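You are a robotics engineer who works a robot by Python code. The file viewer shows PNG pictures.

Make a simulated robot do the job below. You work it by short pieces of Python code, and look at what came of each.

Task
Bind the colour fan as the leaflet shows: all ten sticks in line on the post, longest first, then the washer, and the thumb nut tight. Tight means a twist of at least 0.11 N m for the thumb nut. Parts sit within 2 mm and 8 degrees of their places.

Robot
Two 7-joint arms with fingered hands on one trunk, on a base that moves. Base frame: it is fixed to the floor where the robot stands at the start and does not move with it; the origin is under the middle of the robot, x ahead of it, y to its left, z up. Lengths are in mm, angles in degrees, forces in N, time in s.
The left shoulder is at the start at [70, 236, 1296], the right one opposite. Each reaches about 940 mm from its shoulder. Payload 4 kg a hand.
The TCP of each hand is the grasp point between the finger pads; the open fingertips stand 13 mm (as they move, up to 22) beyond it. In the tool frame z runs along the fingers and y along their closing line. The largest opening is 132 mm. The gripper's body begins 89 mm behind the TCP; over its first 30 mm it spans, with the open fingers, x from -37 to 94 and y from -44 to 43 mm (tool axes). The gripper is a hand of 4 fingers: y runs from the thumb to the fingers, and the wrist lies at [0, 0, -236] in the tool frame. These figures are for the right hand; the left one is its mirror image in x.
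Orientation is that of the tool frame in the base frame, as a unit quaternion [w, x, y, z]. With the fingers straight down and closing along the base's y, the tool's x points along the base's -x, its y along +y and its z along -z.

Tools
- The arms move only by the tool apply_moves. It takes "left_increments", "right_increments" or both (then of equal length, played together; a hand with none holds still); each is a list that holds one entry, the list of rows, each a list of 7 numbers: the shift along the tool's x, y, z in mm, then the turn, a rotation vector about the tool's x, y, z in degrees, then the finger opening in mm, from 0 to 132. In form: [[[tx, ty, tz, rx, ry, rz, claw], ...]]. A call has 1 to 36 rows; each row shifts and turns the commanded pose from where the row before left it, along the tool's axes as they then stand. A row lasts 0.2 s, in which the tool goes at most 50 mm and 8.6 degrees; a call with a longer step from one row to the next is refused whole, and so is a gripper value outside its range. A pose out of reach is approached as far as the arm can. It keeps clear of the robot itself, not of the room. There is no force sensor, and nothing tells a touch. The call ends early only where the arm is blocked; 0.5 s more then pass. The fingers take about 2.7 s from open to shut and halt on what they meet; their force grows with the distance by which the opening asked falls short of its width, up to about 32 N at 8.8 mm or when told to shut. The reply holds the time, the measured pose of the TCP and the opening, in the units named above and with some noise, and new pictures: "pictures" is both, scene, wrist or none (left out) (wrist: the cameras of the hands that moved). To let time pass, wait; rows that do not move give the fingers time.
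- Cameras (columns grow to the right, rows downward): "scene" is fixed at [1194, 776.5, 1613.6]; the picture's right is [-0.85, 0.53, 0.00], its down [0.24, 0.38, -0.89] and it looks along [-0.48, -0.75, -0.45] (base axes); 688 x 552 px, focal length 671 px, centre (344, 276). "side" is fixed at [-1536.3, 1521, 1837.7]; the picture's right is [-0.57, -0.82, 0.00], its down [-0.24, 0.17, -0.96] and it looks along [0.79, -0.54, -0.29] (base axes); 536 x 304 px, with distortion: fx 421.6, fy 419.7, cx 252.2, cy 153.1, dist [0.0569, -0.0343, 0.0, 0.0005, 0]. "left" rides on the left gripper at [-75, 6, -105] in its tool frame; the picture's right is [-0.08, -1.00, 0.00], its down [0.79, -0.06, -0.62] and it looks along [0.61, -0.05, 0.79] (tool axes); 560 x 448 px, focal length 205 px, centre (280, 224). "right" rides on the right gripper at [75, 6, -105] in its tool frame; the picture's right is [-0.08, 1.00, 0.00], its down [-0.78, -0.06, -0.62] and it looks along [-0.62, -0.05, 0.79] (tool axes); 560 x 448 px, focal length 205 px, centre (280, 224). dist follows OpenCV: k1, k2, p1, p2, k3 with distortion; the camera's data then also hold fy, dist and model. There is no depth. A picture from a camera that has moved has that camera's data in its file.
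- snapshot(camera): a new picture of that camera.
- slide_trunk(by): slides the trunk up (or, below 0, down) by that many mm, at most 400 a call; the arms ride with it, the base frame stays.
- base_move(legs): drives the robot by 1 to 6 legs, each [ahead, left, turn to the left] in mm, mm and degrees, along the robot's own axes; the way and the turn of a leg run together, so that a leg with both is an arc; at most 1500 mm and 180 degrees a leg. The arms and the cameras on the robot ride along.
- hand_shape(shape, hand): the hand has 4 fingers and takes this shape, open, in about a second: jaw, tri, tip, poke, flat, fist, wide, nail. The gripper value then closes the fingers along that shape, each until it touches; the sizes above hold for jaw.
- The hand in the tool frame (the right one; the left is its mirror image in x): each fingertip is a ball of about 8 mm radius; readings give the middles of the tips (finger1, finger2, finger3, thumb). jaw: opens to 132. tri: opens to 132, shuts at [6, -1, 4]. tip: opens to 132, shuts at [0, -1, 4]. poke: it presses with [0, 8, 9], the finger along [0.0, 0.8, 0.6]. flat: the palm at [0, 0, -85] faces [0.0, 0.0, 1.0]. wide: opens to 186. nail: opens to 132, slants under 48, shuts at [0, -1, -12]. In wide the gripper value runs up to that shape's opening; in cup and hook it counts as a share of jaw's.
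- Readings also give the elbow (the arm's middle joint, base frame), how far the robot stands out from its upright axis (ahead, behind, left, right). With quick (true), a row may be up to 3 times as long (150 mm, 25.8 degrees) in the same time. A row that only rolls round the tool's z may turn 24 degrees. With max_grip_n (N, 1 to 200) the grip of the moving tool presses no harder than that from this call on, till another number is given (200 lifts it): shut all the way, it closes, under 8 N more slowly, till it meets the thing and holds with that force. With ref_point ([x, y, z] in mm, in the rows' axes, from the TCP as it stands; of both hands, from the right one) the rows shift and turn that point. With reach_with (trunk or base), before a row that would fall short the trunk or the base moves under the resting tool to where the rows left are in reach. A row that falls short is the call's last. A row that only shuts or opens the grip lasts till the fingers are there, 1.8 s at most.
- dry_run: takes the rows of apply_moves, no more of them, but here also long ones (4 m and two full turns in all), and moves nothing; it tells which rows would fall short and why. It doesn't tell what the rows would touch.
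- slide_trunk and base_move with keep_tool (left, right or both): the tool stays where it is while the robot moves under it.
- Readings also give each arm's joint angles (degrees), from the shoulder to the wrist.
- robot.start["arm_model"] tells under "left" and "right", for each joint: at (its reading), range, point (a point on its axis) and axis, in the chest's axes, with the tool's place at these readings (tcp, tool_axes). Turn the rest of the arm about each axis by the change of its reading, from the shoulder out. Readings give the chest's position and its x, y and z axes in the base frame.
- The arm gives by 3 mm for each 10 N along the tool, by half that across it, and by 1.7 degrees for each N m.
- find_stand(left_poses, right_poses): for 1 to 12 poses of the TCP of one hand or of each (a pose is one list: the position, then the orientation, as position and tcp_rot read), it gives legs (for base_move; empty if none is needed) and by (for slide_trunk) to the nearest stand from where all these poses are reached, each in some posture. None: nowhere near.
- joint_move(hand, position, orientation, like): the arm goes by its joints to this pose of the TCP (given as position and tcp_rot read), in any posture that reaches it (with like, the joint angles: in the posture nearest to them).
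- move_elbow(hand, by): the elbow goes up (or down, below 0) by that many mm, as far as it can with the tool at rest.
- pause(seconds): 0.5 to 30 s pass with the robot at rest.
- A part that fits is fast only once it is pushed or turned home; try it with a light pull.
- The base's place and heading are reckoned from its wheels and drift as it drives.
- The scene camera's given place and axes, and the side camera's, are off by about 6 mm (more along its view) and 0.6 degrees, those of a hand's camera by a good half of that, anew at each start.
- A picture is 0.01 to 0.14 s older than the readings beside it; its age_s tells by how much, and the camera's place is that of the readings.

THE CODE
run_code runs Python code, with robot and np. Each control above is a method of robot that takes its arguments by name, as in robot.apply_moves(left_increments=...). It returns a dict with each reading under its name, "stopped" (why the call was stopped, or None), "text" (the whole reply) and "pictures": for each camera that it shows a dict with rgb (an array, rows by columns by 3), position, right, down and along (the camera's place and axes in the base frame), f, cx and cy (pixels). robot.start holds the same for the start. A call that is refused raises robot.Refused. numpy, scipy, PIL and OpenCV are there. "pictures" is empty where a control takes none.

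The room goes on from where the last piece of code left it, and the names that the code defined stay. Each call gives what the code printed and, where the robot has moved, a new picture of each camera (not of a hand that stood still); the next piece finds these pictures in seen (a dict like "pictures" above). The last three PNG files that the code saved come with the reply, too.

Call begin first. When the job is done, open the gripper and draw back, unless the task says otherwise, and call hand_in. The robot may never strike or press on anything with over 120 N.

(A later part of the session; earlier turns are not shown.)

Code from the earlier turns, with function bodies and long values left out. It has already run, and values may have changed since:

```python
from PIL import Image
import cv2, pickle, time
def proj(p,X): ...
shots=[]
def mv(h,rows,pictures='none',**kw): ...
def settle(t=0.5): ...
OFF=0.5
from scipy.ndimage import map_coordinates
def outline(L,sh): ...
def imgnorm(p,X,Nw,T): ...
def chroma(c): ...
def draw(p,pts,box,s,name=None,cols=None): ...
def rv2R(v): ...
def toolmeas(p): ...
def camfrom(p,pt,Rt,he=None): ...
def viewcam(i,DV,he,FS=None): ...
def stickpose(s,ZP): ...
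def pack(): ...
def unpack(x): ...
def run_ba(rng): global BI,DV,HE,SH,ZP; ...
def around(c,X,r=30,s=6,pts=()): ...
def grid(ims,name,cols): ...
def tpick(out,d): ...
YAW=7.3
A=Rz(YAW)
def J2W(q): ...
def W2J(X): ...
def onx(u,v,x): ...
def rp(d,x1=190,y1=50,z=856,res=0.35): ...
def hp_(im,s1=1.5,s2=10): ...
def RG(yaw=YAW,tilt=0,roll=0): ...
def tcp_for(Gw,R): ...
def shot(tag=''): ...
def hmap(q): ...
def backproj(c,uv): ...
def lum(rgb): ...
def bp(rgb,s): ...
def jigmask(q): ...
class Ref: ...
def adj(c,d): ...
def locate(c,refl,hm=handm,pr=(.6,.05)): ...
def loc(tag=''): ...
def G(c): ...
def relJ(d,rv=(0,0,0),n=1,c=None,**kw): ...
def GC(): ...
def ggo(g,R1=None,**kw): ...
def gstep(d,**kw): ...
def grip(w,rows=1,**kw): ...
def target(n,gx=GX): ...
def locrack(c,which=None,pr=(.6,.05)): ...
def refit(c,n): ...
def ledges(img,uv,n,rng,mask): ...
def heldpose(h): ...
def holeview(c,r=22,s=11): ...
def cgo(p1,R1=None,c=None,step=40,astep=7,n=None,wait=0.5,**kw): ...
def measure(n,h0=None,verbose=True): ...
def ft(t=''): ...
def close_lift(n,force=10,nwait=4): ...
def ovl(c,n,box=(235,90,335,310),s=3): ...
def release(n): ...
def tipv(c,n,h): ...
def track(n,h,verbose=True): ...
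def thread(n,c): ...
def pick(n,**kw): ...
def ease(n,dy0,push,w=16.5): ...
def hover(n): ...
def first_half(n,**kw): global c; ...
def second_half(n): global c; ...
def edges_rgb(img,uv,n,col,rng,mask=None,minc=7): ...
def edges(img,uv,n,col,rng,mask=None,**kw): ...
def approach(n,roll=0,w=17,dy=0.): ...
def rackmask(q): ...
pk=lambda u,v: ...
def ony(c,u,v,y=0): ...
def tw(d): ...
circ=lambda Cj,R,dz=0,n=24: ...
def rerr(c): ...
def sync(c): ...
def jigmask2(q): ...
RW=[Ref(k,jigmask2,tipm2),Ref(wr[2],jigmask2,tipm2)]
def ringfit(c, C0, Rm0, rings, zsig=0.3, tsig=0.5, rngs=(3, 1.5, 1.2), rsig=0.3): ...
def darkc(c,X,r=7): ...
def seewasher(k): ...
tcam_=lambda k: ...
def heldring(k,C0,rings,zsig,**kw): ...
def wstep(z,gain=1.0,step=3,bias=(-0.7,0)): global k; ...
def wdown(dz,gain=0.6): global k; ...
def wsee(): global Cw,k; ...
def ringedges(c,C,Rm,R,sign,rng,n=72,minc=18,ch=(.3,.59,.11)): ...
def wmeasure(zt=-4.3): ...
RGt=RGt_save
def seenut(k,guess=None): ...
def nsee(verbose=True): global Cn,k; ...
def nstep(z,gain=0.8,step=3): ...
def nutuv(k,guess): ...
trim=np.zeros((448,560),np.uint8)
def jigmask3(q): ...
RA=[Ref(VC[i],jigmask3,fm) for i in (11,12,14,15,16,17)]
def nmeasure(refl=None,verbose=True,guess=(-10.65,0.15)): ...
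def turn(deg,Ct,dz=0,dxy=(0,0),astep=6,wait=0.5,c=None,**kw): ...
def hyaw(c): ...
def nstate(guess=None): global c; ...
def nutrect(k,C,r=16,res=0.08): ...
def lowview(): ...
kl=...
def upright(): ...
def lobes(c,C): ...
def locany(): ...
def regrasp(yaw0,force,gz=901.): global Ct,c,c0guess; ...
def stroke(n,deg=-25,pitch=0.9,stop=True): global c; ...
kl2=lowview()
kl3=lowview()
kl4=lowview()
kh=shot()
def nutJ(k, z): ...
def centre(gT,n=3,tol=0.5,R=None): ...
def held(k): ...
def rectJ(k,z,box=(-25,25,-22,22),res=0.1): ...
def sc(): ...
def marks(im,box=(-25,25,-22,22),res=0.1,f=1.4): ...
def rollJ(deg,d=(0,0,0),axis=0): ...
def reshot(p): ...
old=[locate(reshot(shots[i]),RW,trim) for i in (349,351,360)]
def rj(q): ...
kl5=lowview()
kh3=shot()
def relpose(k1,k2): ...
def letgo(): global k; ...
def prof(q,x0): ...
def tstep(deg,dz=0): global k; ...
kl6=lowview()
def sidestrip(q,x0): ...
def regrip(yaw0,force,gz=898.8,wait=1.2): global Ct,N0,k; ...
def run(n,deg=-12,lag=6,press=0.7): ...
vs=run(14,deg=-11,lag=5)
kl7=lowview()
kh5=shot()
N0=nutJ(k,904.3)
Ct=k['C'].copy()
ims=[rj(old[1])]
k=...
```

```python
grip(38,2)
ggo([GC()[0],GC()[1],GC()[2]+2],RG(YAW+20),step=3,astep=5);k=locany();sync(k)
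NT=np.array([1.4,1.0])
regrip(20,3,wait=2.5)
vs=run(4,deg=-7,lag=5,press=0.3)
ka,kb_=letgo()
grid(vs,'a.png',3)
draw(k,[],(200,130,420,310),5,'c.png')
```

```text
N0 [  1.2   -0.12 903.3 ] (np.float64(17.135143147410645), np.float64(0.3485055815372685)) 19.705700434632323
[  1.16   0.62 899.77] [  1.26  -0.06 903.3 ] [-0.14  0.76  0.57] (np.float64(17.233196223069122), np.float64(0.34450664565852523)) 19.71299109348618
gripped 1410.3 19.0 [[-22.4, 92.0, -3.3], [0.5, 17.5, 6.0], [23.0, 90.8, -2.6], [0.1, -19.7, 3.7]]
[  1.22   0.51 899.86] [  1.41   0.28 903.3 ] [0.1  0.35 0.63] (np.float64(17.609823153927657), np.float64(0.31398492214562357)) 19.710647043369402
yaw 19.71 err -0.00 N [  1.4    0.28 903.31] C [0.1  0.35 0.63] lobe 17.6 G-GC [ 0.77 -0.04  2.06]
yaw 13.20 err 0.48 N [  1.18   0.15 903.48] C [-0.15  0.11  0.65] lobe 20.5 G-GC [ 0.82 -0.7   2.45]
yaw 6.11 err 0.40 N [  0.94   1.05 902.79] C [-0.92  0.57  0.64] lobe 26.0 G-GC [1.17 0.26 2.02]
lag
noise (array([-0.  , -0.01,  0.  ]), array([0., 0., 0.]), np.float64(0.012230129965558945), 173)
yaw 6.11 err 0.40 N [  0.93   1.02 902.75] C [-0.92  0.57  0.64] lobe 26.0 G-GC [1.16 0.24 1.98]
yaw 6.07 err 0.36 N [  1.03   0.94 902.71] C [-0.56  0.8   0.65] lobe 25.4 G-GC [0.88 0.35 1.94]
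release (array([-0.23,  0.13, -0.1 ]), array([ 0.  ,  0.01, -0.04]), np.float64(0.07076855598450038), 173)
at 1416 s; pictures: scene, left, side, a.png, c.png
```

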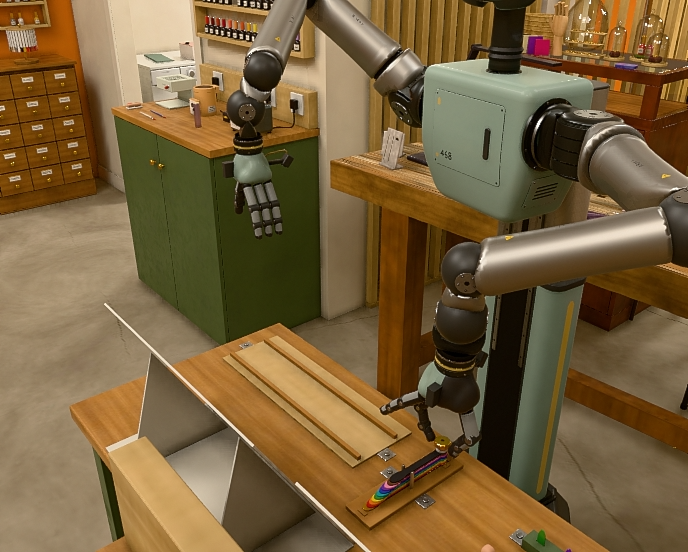

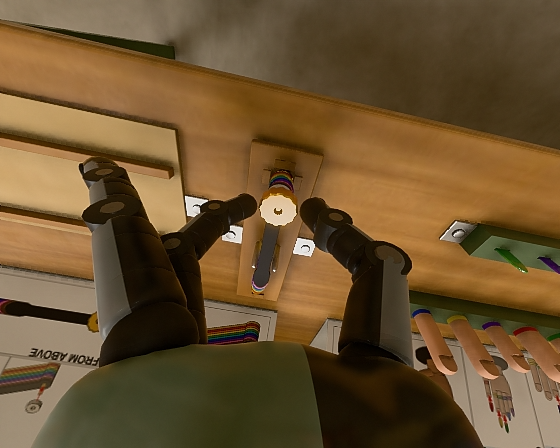

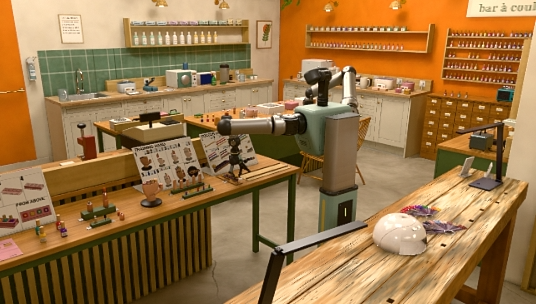

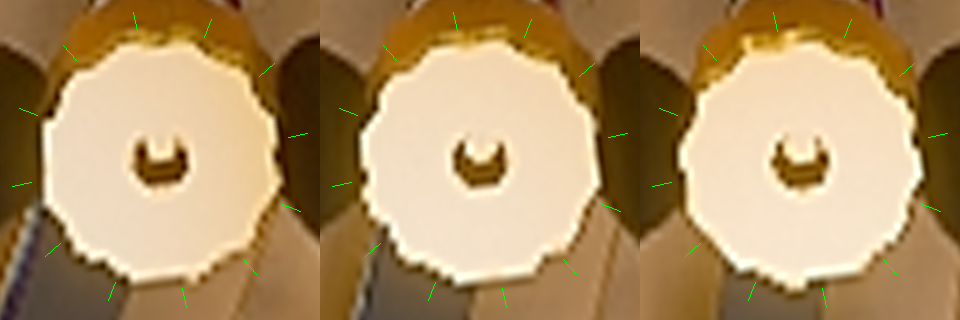

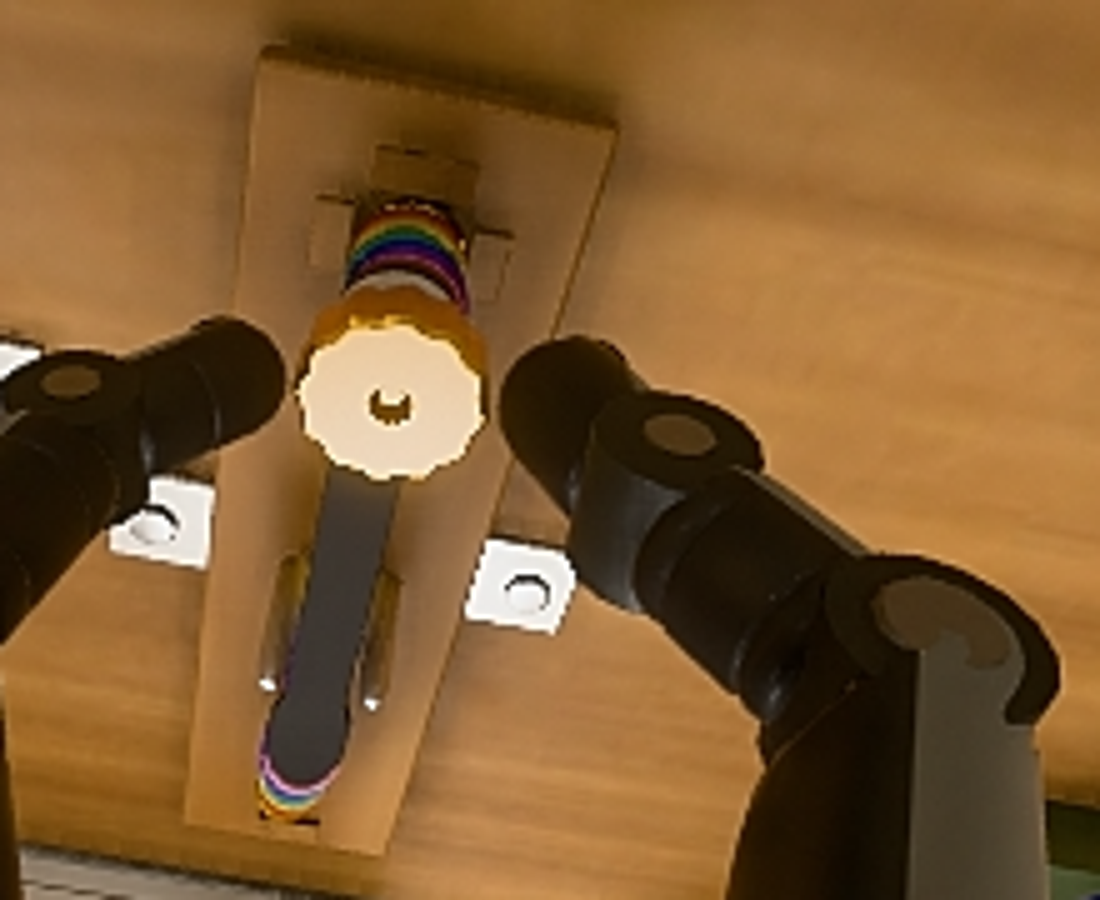

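```python
def front(q,x0,y0,roll=0.,res=0.04,z1=908,z0=853):
    # unroll the front of a cylinder of R 9 about the post: angle x height
    zs=np.arange(z1,z0,-res);an=np.radians(np.arange(-50,50,0.8));Z,An=np.meshgrid(zs,an,indexing='ij')
    cam=W2J(q['position']);a0=np.arctan2(cam[1]-y0,x0-cam[0])
    Yc=y0+(903-Z)*np.tan(np.radians(roll))
    P=np.stack([x0-9*np.cos(An-a0),Yc-9*np.sin(An-a0),Z-9*np.sin(An-a0)*np.sin(np.radians(roll))],-1).reshape(-1,3)
    uv=proj(q,J2W([0,0,0])+P@A.T).reshape(Z.shape+(2,)).astype(np.float32)
    im=cv2.remap(q['rgb'],uv[...,0]-OFF,uv[...,1]-OFF,cv2.INTER_CUBIC)
    return (255*np.clip(im/170.,0,1)**0.8).astype(np.uint8)
V=[(kl,0,0,0),(kl2,0,0,0),(kl3,0,0,0),(kl4,-2.8,0.5,0),(kh,-2.8,0.5,0),(kl5,2.2,-0.4,0),(kh3,2.2,-0.4,0),(kl6,1.3,0.7,0),(kl7,2.3,0.4,3.3),(kh5,2.3,0.4,3.3)]
Image.fromarray(np.hstack([front(*v) for v in V])).save('a.png')
```

```text
at 1416 s; pictures: a.png
```

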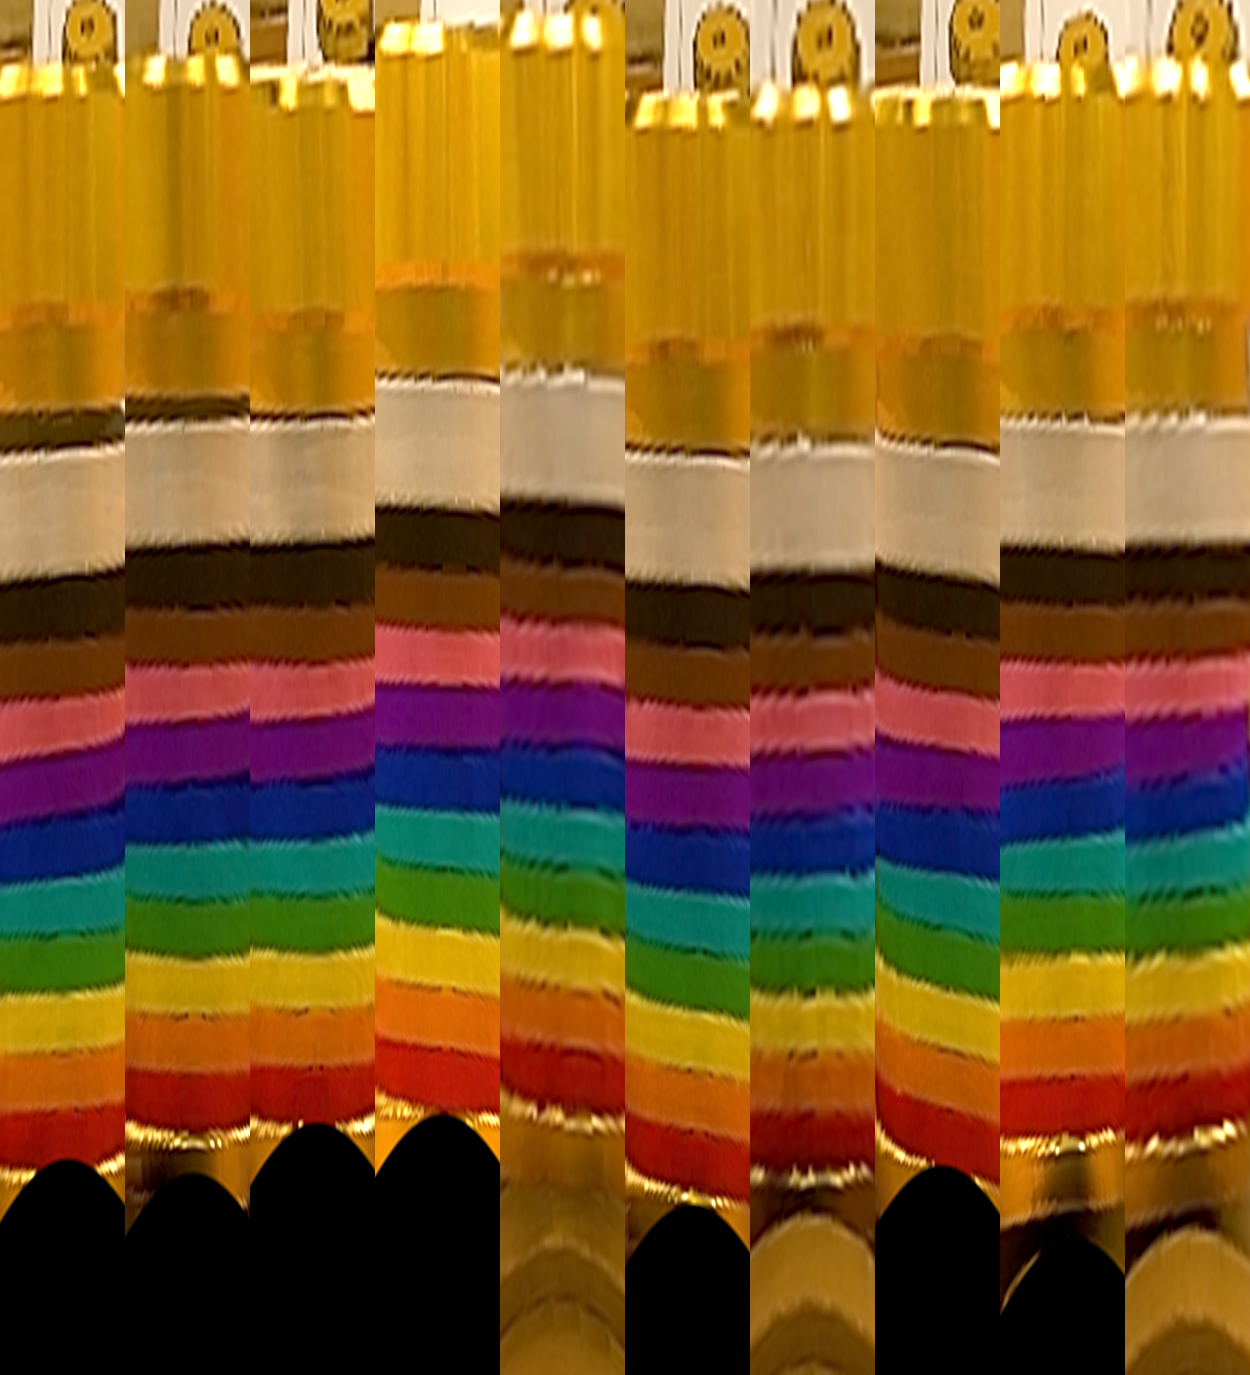

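```python
rows=[]
for i in range(392,len(shots)):
    p=shots[i]
    if p['cam']!='left' or p['tag']=='low':continue
    q=reshot(p);pos=W2J(q['position']);al=np.array(q['along'])@A
    if not(1000<pos[2]<1040) or al[2]>-0.6:continue
    g=q['Rt'].T@(J2W([1,0,903.5])-q['pt'])
    if np.hypot(*g[:2])>16:continue
    try:C,uv=nutuv(q,g)
    except Exception as e:continue
    tc=tcam_(q);s=np.arange(-3,4.5,0.05);w=np.linspace(-0.7,0.7,7)
    uvs=proj(tc,C+s[:,None,None]*RGt[:,0]+w[None,:,None]*RGt[:,1])
    I=map_coordinates(q['rgb'][...,:2].astype(float).mean(-1),[uvs[...,1]-OFF,uvs[...,0]-OFF],order=3).mean(1)
    j=np.argmin(np.where((s>-0.5)&(s<2.8),I,999));lo=I[j];hi1=I[:j].max();hi2=I[j:].max()
    if hi1-lo<50 or hi2-lo<50:continue
    a=j
    while a>0 and I[a]<(lo+hi1)/2:a-=1
    b=j
    while b<len(s)-1 and I[b]<(lo+hi2)/2:b+=1
    o=np.array(tc['position']);d=C-o;tn=abs(d@RGt[:,0])/abs(d@RGt[:,2])
    rows.append((i,hyaw(q),s[b]-s[a],tn,hi1/hi2))
R_=np.array(rows)
for a in range(0,len(R_),8):
    r=R_[a:a+8];print(int(r[0,0]),int(r[-1,0]),'yaw %.0f..%.0f'%(r[0,1],r[-1,1]),'dark %.2f +- %.2f'%(np.median(r[:,2]),r[:,2].std()),'tan %.2f'%r[:,3].mean(),'ratio %.2f'%r[:,4].mean(),'depth(rtip 1.6) %.2f'%np.median((r[:,2]-1.2)/r[:,3]))
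```

```text
392 405 yaw 0..-90 dark 5.55 +- 0.14 tan 0.59 ratio 0.75 depth(rtip 1.6) 7.42
408 417 yaw 0..77 dark 5.52 +- 0.75 tan 0.57 ratio 0.69 depth(rtip 1.6) 7.16
418 425 yaw 77..-84 dark 4.27 +- 0.79 tan 0.59 ratio 0.59 depth(rtip 1.6) 5.22
429 439 yaw -176..100 dark 4.25 +- 0.62 tan 0.60 ratio 0.71 depth(rtip 1.6) 5.01
440 447 yaw 77..-84 dark 3.82 +- 0.71 tan 0.61 ratio 0.82 depth(rtip 1.6) 4.29
448 460 yaw -107..100 dark 3.65 +- 0.18 tan 0.60 ratio 0.84 depth(rtip 1.6) 3.97
461 468 yaw 100..16 dark 3.35 +- 0.17 tan 0.61 ratio 0.94 depth(rtip 1.6) 3.52
469 476 yaw 4..0 dark 3.20 +- 0.24 tan 0.60 ratio 0.91 depth(rtip 1.6) 3.36
482 489 yaw 0..0 dark 3.40 +- 0.24 tan 0.70 ratio 0.99 depth(rtip 1.6) 3.18
490 497 yaw 0..0 dark 3.47 +- 0.22 tan 0.73 ratio 0.99 depth(rtip 1.6) 3.12
498 505 yaw 0..0 dark 3.40 +- 0.18 tan 0.73 ratio 1.01 depth(rtip 1.6) 3.00
506 518 yaw 0..24 dark 3.30 +- 0.15 tan 0.70 ratio 0.94 depth(rtip 1.6) 3.15
519 526 yaw 24..-16 dark 3.37 +- 0.09 tan 0.71 ratio 0.95 depth(rtip 1.6) 3.05
527 534 yaw -24..-56 dark 3.30 +- 0.16 tan 0.72 ratio 0.93 depth(rtip 1.6) 2.91
535 542 yaw 40..8 dark 3.40 +- 0.11 tan 0.71 ratio 0.99 depth(rtip 1.6) 3.09
543 550 yaw 0..-56 dark 3.27 +- 0.12 tan 0.72 ratio 0.90 depth(rtip 1.6) 2.88
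551 560 yaw -64..20 dark 3.07 +- 0.22 tan 0.69 ratio 1.01 depth(rtip 1.6) 2.70
561 568 yaw 20..6 dark 3.15 +- 0.22 tan 0.71 ratio 1.01 depth(rtip 1.6) 2.73
569 576 yaw -1..-29 dark 3.20 +- 0.15 tan 0.71 ratio 1.02 depth(rtip 1.6) 2.80
577 584 yaw -29..71 dark 3.15 +- 0.19 tan 0.71 ratio 1.04 depth(rtip 1.6) 2.77
585 592 yaw 71..6 dark 3.02 +- 0.16 tan 0.72 ratio 1.02 depth(rtip 1.6) 2.56
593 600 yaw -5..-82 dark 2.95 +- 0.25 tan 0.72 ratio 1.02 depth(rtip 1.6) 2.43
601 611 yaw -82..-0 dark 2.95 +- 0.24 tan 0.68 ratio 1.00 depth(rtip 1.6) 2.60
612 619 yaw -0..20 dark 2.65 +- 0.07 tan 0.72 ratio 1.00 depth(rtip 1.6) 2.01
620 627 yaw 20..6 dark 2.60 +- 0.29 tan 0.71 ratio 1.02 depth(rtip 1.6) 2.01
628 630 yaw 6..6 dark 2.60 +- 0.16 tan 0.69 ratio 1.07 depth(rtip 1.6) 2.02
at 1416 s; pictures: none, as the robot has not moved
```

```python
NT=np.array([1.5,1.0])
def press(d=2.2):
    global k
    e=NT-k['N'][:2];gstep([0.5*e[0],0.5*e[1],-d],step=1);k=held(locany())
def run2(n,deg=-7,lag=4.5):
    vs=[nutrect(k,k['C'],res=0.1)];hs=[]
    for i in range(n):
        l1=k['lob'][0]
        tstep(deg);vs.append(nutrect(k,k['C'],res=0.1));hs.append(rj(k))
        if abs((k['lob'][0]-l1+15)%30-15)>lag:print('lag');break
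    return vs,hs
regrip(20,14,wait=1.2)
press(2.2)
vs,hs=run2(4)
ka,kb_=letgo()
grid(vs,'a.png',5);grid(hs+[rj(k)],'b.png',3)
```

```text
N0 [  0.65   0.96 903.3 ] (np.float64(11.983124352115572), np.float64(0.2765942756645032)) 20.274518417712628
[  0.33   2.35 899.08] [  0.99   1.13 903.3 ] [ 0.19  1.48 -0.08] (np.float64(11.239593092488695), np.float64(0.292198812720586)) 20.23610278997245
gripped 1427.8 20.7 [[-22.8, 80.9, 2.7], [0.0, 18.3, 5.6], [23.4, 77.6, 3.5], [0.4, -18.8, 2.8]]
[  0.38   2.29 898.82] [  0.94   1.75 903.3 ] [ 0.32  0.83 -0.38] (np.float64(12.14300487767968), np.float64(0.3800408536342985)) 20.212739658868465
yaw 20.21 err 0.21 N [  0.96   1.75 903.28] C [ 0.34  0.83 -0.35] lobe 12.2 G-GC [1.03 0.57 1.66]
yaw 20.22 err 0.22 N [  1.43   1.29 902.38] C [ 0.84  0.85 -0.35] lobe 11.4 G-GC [0.76 0.33 2.97]
yaw 13.33 err 0.33 N [  1.3    0.96 902.01] C [ 0.68  0.94 -0.43] lobe 15.3 G-GC [0.71 0.32 2.52]
yaw 6.07 err 0.07 N [  1.47   0.86 901.38] C [ 0.99  0.99 -0.38] lobe 16.2 G-GC [0.47 0.28 1.94]
yaw -0.55 err 0.45 N [  1.6    0.99 901.17] C [ 1.1   1.58 -0.38] lobe 16.6 G-GC [0.51 0.97 1.67]
yaw -7.81 err 0.19 N [  1.34   0.31 901.45] C [ 0.98  1.68 -0.38] lobe 17.4 G-GC [0.53 0.48 1.96]
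noise (array([-0.01, -0.  ,  0.  ]), array([ 0.,  0., -0.]), np.float64(0.011220148061966029), 130)
yaw -7.81 err 0.19 N [  1.33   0.3  901.45] C [ 0.98  1.69 -0.38] lobe 17.4 G-GC [0.53 0.48 1.96]
yaw -7.96 err 0.04 N [  1.63   0.3  901.13] C [ 1.47  1.68 -0.42] lobe 19.1 G-GC [0.35 0.55 1.6 ]
release (array([-0.17,  0.19, -0.46]), array([ 0.01, -0.  , -0.16]), np.float64(0.048042125992679985), 129)
at 1441 s; pictures: scene, left, side, a.png, b.png
```

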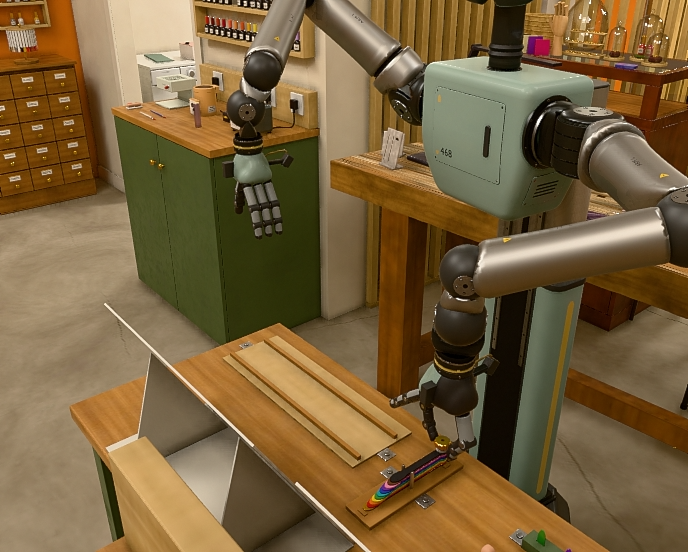

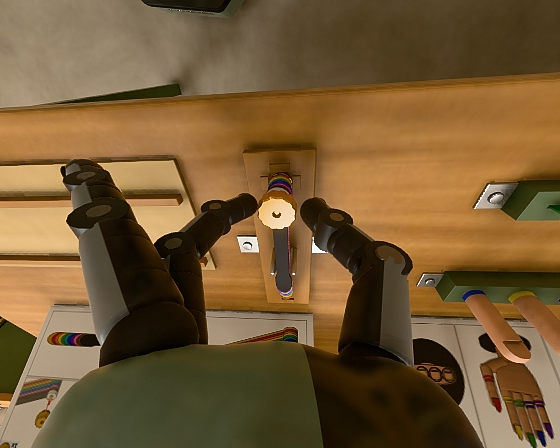

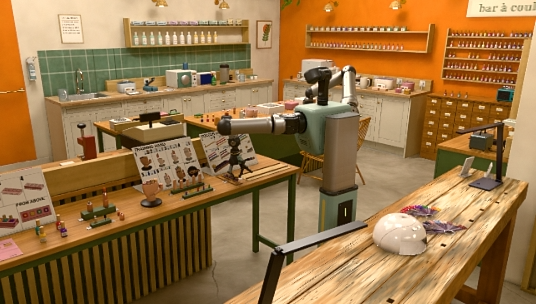

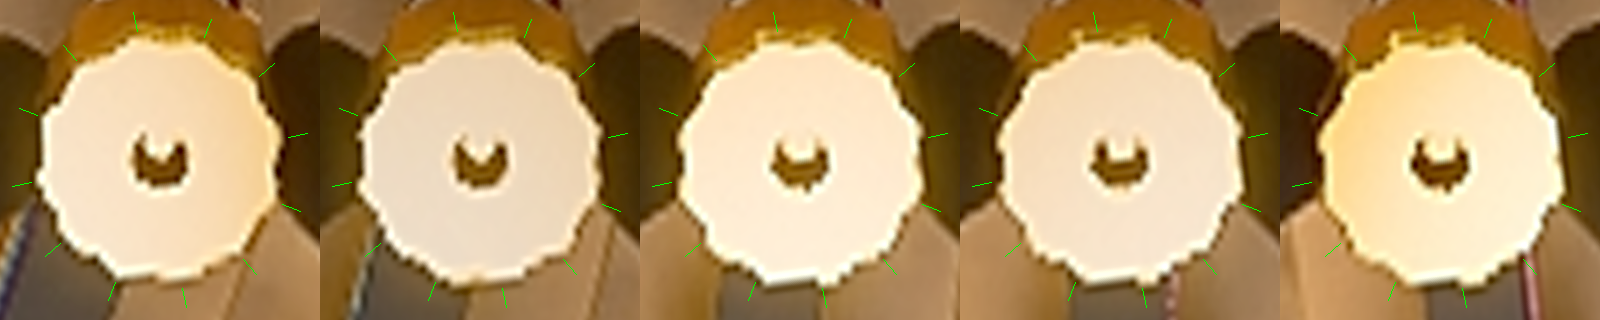

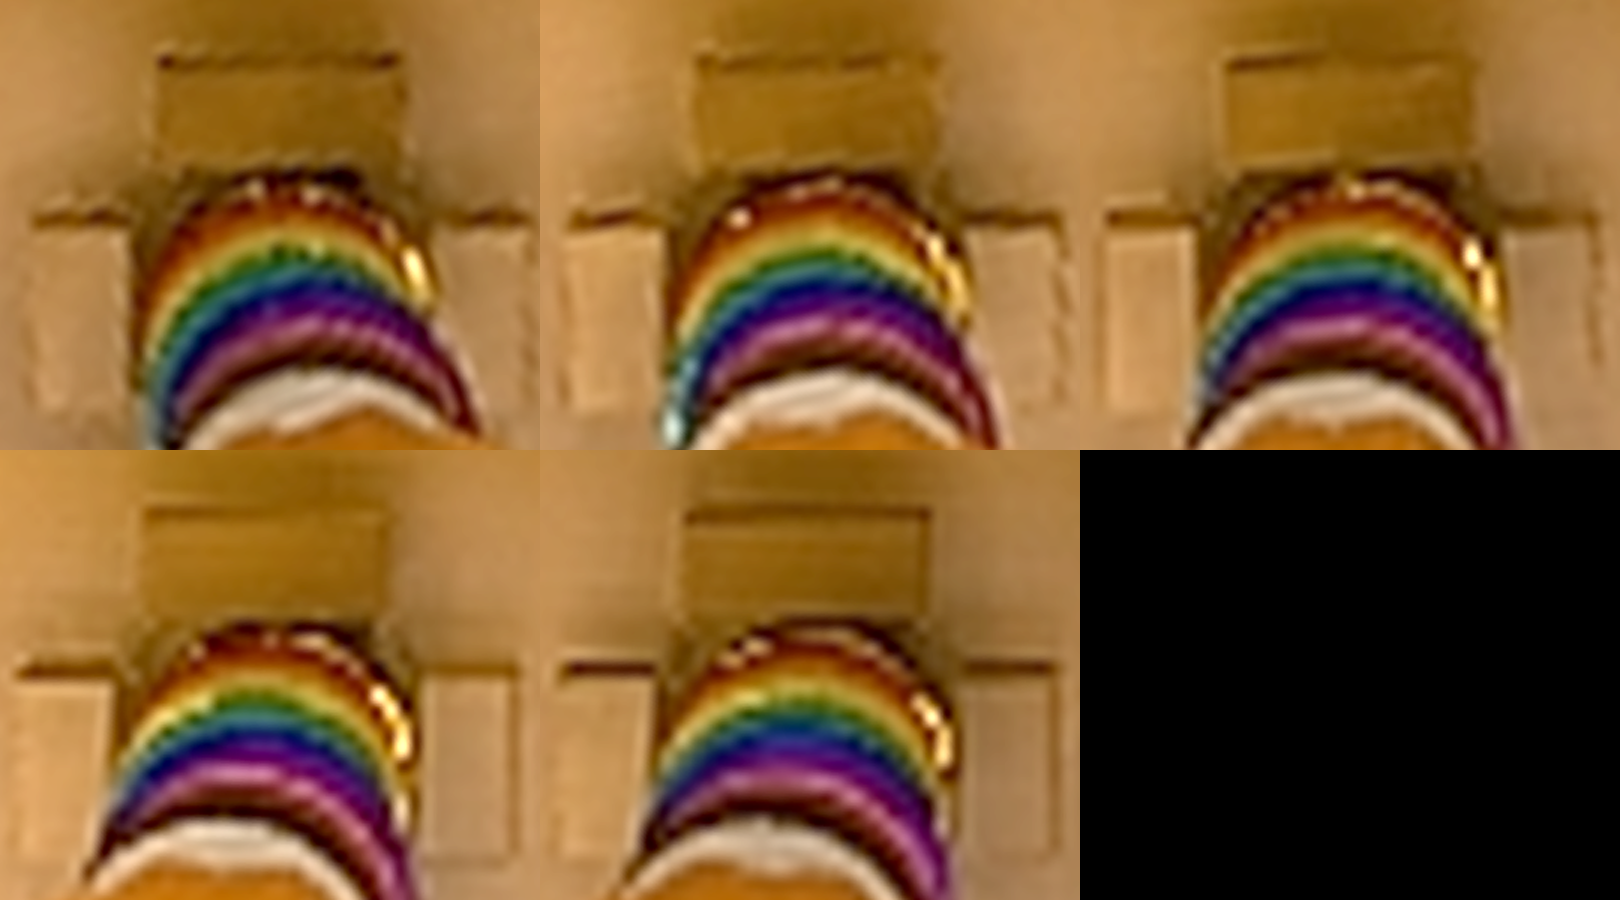

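```python
regrip(24,18,wait=1.2)
press(2.2)
vs,hs=run2(5)
ka,kb_=letgo()
grid(vs,'a.png',6);grid(hs+[rj(k)],'b.png',3)
```

```text
N0 [  0.03   0.57 903.3 ] (np.float64(15.687119551268673), np.float64(0.31824880759958124)) 24.265496927816216
[  0.08   0.96 898.43] [  0.08   0.6  903.3 ] [-0.16  0.49 -0.79] (np.float64(15.749916869402506), np.float64(0.3394376429831769)) 24.185231398255237
gripped 1452.0 20.9 [[-23.2, 84.9, 1.8], [-0.3, 16.8, 5.3], [22.5, 76.5, 4.3], [0.1, -19.4, 2.2]]
[  0.3    0.96 898.16] [  0.25   0.94 903.3 ] [-0.06  0.17 -1.08] (np.float64(14.807560129931653), np.float64(0.31041375215143097)) 24.200580939003938
yaw 24.20 err 0.20 N [  0.24   0.94 903.32] C [-0.07  0.17 -1.1 ] lobe 14.8 G-GC [ 0.28 -0.56  1.56]
yaw 24.19 err 0.19 N [  0.6    1.6  903.07] C [ 0.23  0.2  -1.06] lobe 15.8 G-GC [-0.28 -0.02  3.56]
yaw 17.38 err 0.38 N [  0.92   1.39 902.71] C [ 0.23  0.21 -1.06] lobe 18.8 G-GC [-0.44  0.11  3.21]
yaw 10.51 err 0.51 N [  1.18   1.08 902.34] C [ 0.19  0.33 -1.05] lobe 19.1 G-GC [-0.45  0.15  2.83]
yaw 3.51 err 0.51 N [  1.53   0.66 902.36] C [ 0.04  0.24 -1.14] lobe 19.6 G-GC [-0.09 -0.25  2.77]
yaw -3.68 err 0.32 N [  3.02   0.74 901.33] C [ 0.8   0.56 -1.11] lobe 18.7 G-GC [0.7  0.03 1.75]
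yaw -10.63 err 0.37 N [  1.01   0.6  901.51] C [ 0.92  0.54 -1.07] lobe 21.0 G-GC [-0.63 -0.15  1.97]
noise (array([-0.  , -0.03,  0.01]), array([-0., -0.,  0.]), np.float64(0.022572909582038392), 149)
yaw -10.64 err 0.36 N [  0.98   0.63 901.51] C [ 0.89  0.53 -1.07] lobe 20.9 G-GC [-0.64 -0.13  1.96]
yaw -10.85 err 0.15 N [  0.87   0.27 901.85] C [ 0.85  0.52 -1.07] lobe 21.3 G-GC [-0.71 -0.51  2.31]
release (array([-0.06, -0.45,  0.15]), array([ 0.03,  0.  , -0.16]), np.float64(0.08187510514870411), 149)
at 1466 s; pictures: scene, side, a.png, b.png
```

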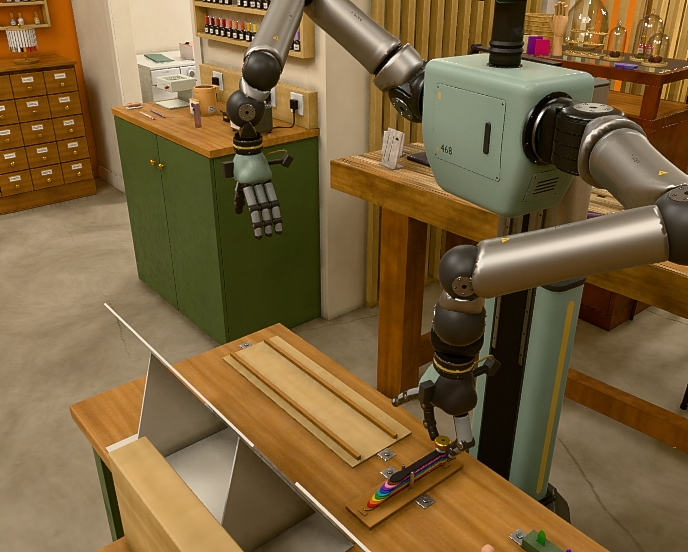

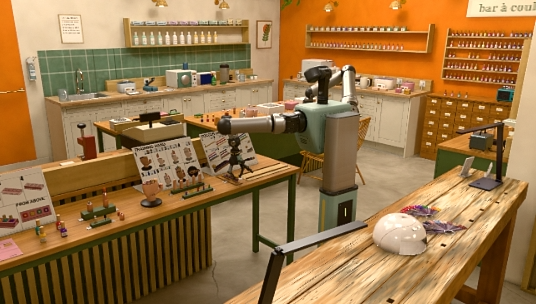

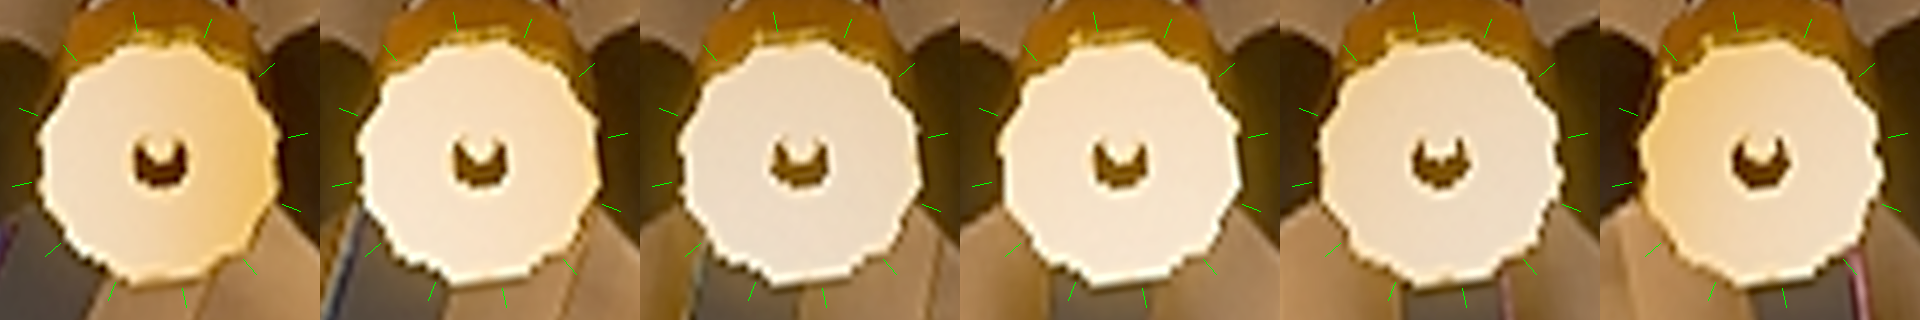

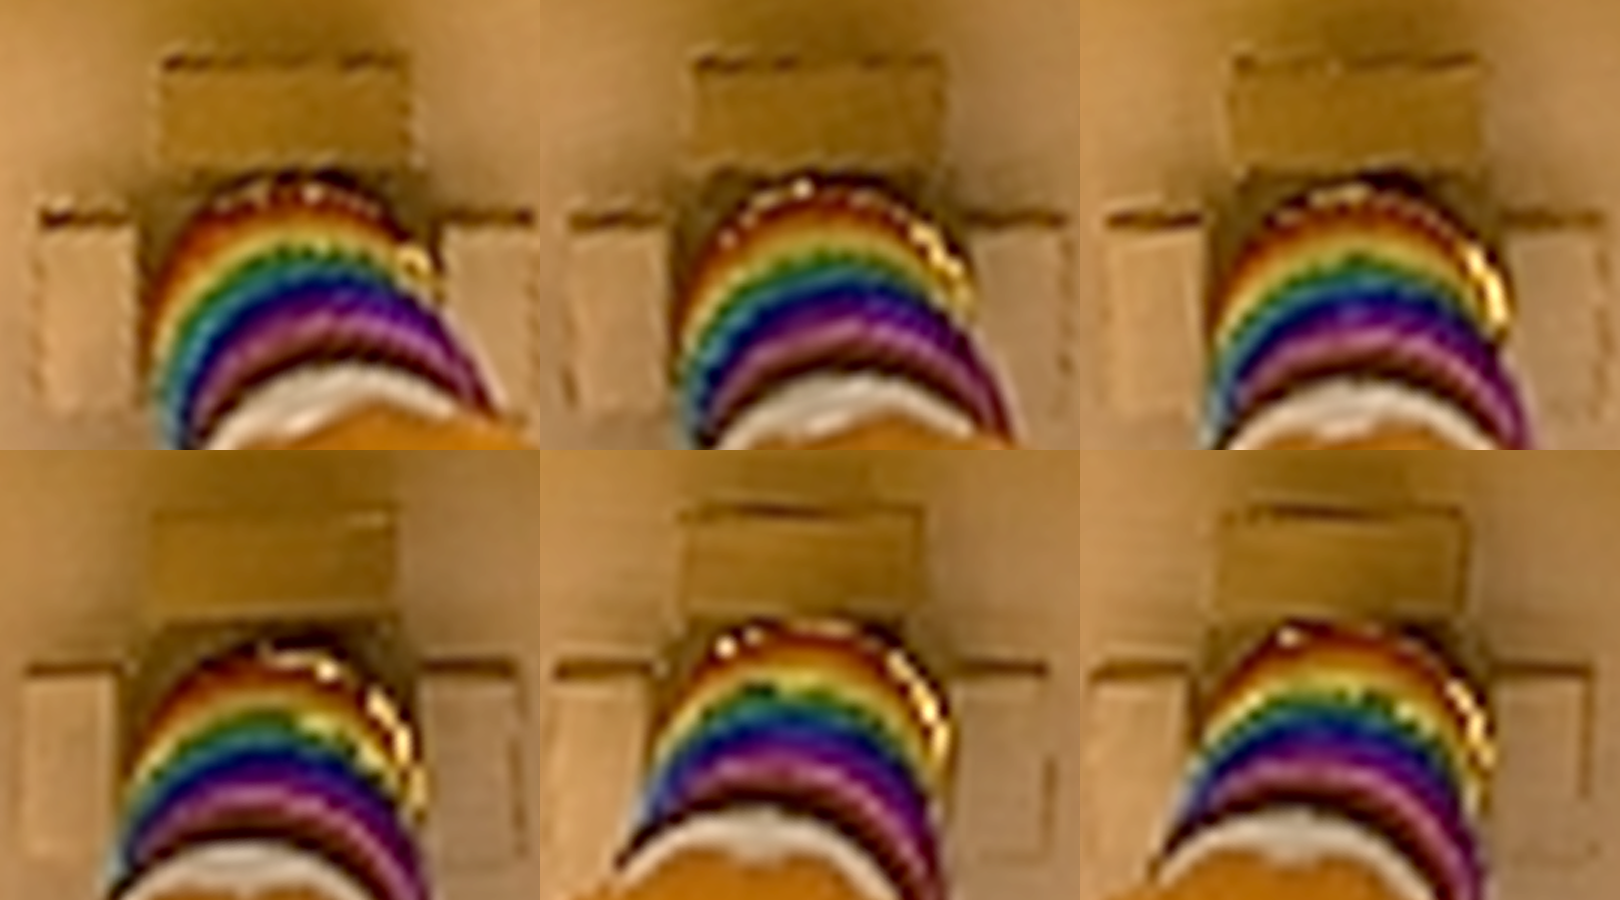

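```python
ab=(k['lob'][0]+hyaw(k))%30;y0=(ab-14)%30;y0=y0 if y0>12 else y0+30;print(ab,y0)
NT=np.array([1.4,0.9])
regrip(round(y0),20,wait=1.2)
press(2.0)
vs,hs=run2(6)
ka,kb_=letgo()
grid(vs,'a.png',4);grid(hs[1:]+[rj(k)],'b.png',3)
```

```text
10.433658283566581 26.43365828356658
N0 [ -0.24   0.51 903.3 ] (np.float64(14.135362990241177), np.float64(0.3555781683709553)) 26.007927049650316
[ -1.13   1.42 898.97] [ -0.4    0.71 903.3 ] [ 0.34  1.08 -0.21] (np.float64(15.093020708398933), np.float64(0.31333724070624086)) 25.971570042726675
gripped 1478.9 20.0 [[-23.2, 79.6, 4.3], [0.4, 16.4, 5.0], [22.5, 80.7, 4.0], [-0.2, -19.5, 2.8]]
[ -0.92   1.33 898.61] [ -0.08   1.63 903.3 ] [ 0.88  0.24 -0.62] (np.float64(14.774592975478003), np.float64(0.31526229692649244)) 25.966543813806123
yaw 25.97 err -0.03 N [ -0.07   1.63 903.31] C [ 0.89  0.25 -0.63] lobe 14.8 G-GC [0.26 0.31 1.66]
yaw 26.05 err 0.05 N [  0.47   0.78 902.48] C [ 1.1   0.4  -0.62] lobe 14.2 G-GC [-0.2  -0.13  2.83]
yaw 19.10 err 0.10 N [  0.97   0.76 902.95] C [ 1.05  0.39 -0.66] lobe 16.2 G-GC [-0.11 -0.17  3.26]
yaw 12.33 err 0.33 N [  1.32   1.31 902.75] C [ 1.06  0.43 -0.62] lobe 18.6 G-GC [0.   0.36 3.11]
yaw 5.40 err 0.39 N [  1.72   0.64 901.95] C [ 1.11  0.41 -0.66] lobe 19.3 G-GC [ 0.34 -0.1   2.26]
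yaw -1.65 err 0.35 N [  1.56   0.84 902.01] C [ 1.14  0.44 -0.66] lobe 20.9 G-GC [0.34 0.02 2.32]
yaw -8.71 err 0.29 N [  1.68   1.52 902.33] C [ 1.01  0.44 -0.66] lobe 20.9 G-GC [0.68 0.68 2.65]
yaw -15.75 err 0.24 N [  1.43   0.62 902.93] C [ 1.29  0.93 -0.63] lobe 20.4 G-GC [0.47 0.68 3.26]
noise (array([ 0.  , -0.01,  0.  ]), array([0., 0., 0.]), np.float64(0.014140655599547358), 172)
yaw -15.79 err 0.21 N [  1.34   0.55 902.97] C [ 1.23  0.99 -0.67] lobe 19.8 G-GC [0.45 0.65 3.25]
yaw -15.89 err 0.11 N [  1.61  -0.03 902.39] C [ 2.02  1.56 -0.67] lobe 20.6 G-GC [0.12 0.83 2.63]
release (array([-0.22,  0.41, -0.67]), array([-0.  ,  0.02, -0.16]), np.float64(0.112031352881786), 171)
at 1493 s; pictures: scene, left, side, a.png, b.png
```

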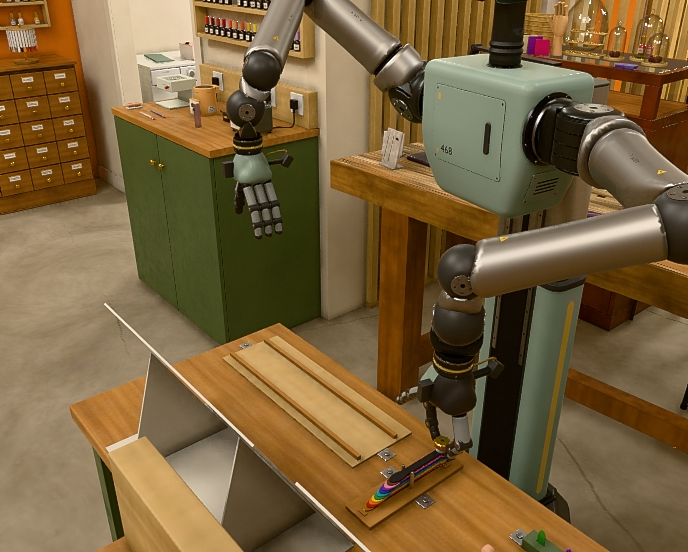

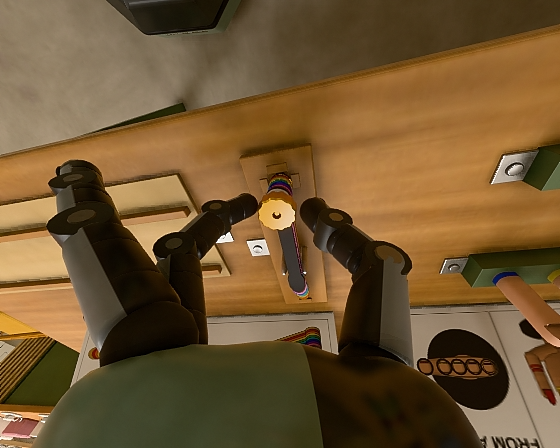

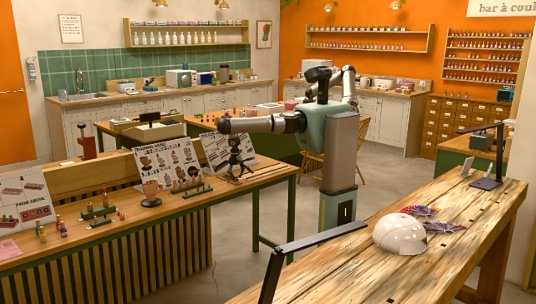

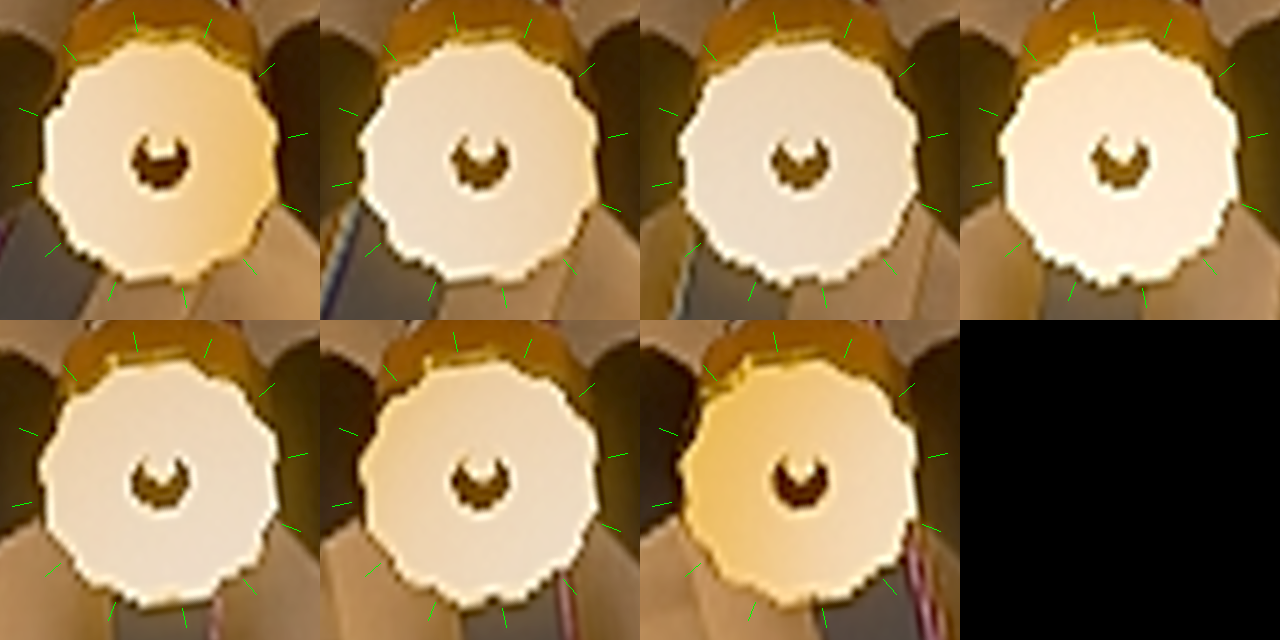

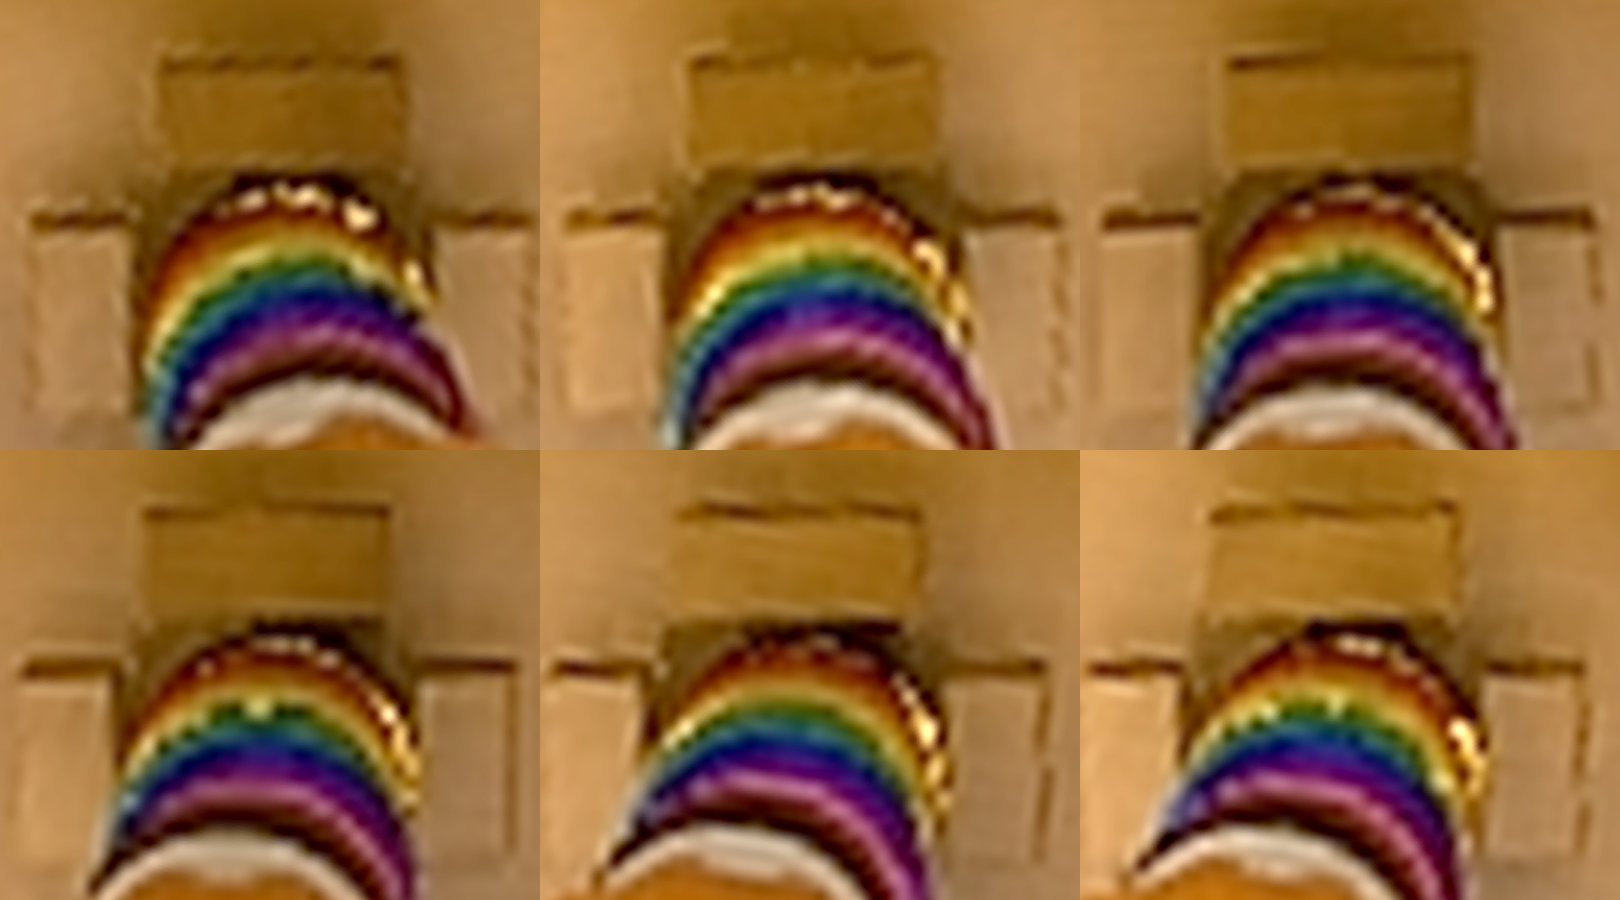

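```python
def lastread(deg=-6):
    global k
    turn(deg,Ct,astep=3,wait=0);q0=shot();settle(0.7);q1=shot()
    grip(28,2,max_grip_n=20);settle(0.6);q2=shot()
    q0,q1,q2=[held(locate(x,RW if abs(hyaw(x))<25 else RA+RW[:1],trim)) for x in (q0,q1,q2)]
    print('at once',relpose(q0,q2)[:2],'later',relpose(q1,q2)[:2]);k=q2
ab=(k['lob'][0]+hyaw(k))%30;y0=(ab-14)%30+30;print(ab,y0)
regrip(round(y0),20,wait=1.2)
press(2.0)
vs,hs=run2(7,deg=-8)
lastread()
grid(vs,'a.png',4);grid(hs[2:]+[rj(k)],'b.png',3)
```

```text
4.738790126945098 50.7387901269451
N0 [  0.89   0.27 903.3 ] (np.float64(13.315796054747208), np.float64(0.3040982982049251)) 50.935182045178905
[  0.84   0.49 898.7 ] [  0.81   0.36 903.3 ] [-0.13  0.2  -0.53] (np.float64(13.608922060133814), np.float64(0.3529616860816531)) 50.89504388894153
gripped 1504.5 18.5 [[-22.7, 82.7, 2.0], [-1.2, 16.6, 5.3], [23.6, 77.8, 3.2], [1.0, -18.6, 2.8]]
[  0.81   0.58 898.34] [  1.47   0.35 903.3 ] [ 0.22  0.81 -0.86] (np.float64(13.633522005612003), np.float64(0.3391966350039916)) 50.88898271365482
yaw 50.89 err -0.11 N [  1.47   0.34 903.32] C [ 0.21  0.81 -0.88] lobe 13.7 G-GC [ 0.83 -0.77  0.68]
yaw 50.90 err -0.10 N [  1.86   0.65 902.82] C [ 0.34  0.7  -0.84] lobe 13.5 G-GC [ 1.26 -0.91  2.22]
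yaw 43.50 err 0.50 N [  1.94   1.22 902.68] C [ 0.37  0.81 -0.87] lobe 17.3 G-GC [ 1.48 -0.38  2.04]
yaw 35.35 err 0.34 N [  2.19   1.91 902.44] C [ 0.72  0.89 -0.87] lobe 19.1 G-GC [1.65 0.32 1.81]
yaw 27.56 err 0.56 N [  1.78   0.99 902.56] C [ 0.99  0.79 -0.87] lobe 21.2 G-GC [ 1.39 -0.24  1.93]
yaw 19.45 err 0.45 N [  1.28   0.99 903.41] C [ 0.73  0.81 -0.83] lobe 20.3 G-GC [ 1.29 -0.    2.81]
yaw 11.42 err 0.42 N [  1.49   1.09 902.79] C [ 1.15  0.79 -0.79] lobe 22.5 G-GC [1.02 0.13 2.23]
yaw 3.08 err 0.07 N [ -0.5    0.23 902.49] C [-1.9   0.74 -0.85] lobe 28.8 G-GC [ 2.09 -0.39  1.88]
lag
yaw -2.70 err 0.30 N [ -0.88   0.39 902.24] C [-2.57  0.44 -0.83] lobe 4.3 G-GC [ 2.39 -0.76  1.66]
yaw -2.69 err 0.31 N [ -1.13   0.37 902.32] C [-2.72  0.48 -0.87] lobe 4.0 G-GC [ 2.29 -0.75  1.71]
yaw -2.72 err 0.28 N [  0.67   0.23 901.48] C [ 0.74  0.91 -0.87] lobe 2.8 G-GC [ 0.64 -0.29  0.85]
at once (array([-2.05,  0.74, -0.62]), array([-0.03,  0.15, -0.01])) later (array([-1.99,  0.36, -0.45]), array([-0.02,  0.2 ,  0.01]))
at 1519 s; pictures: scene, left, side, a.png, b.png
```

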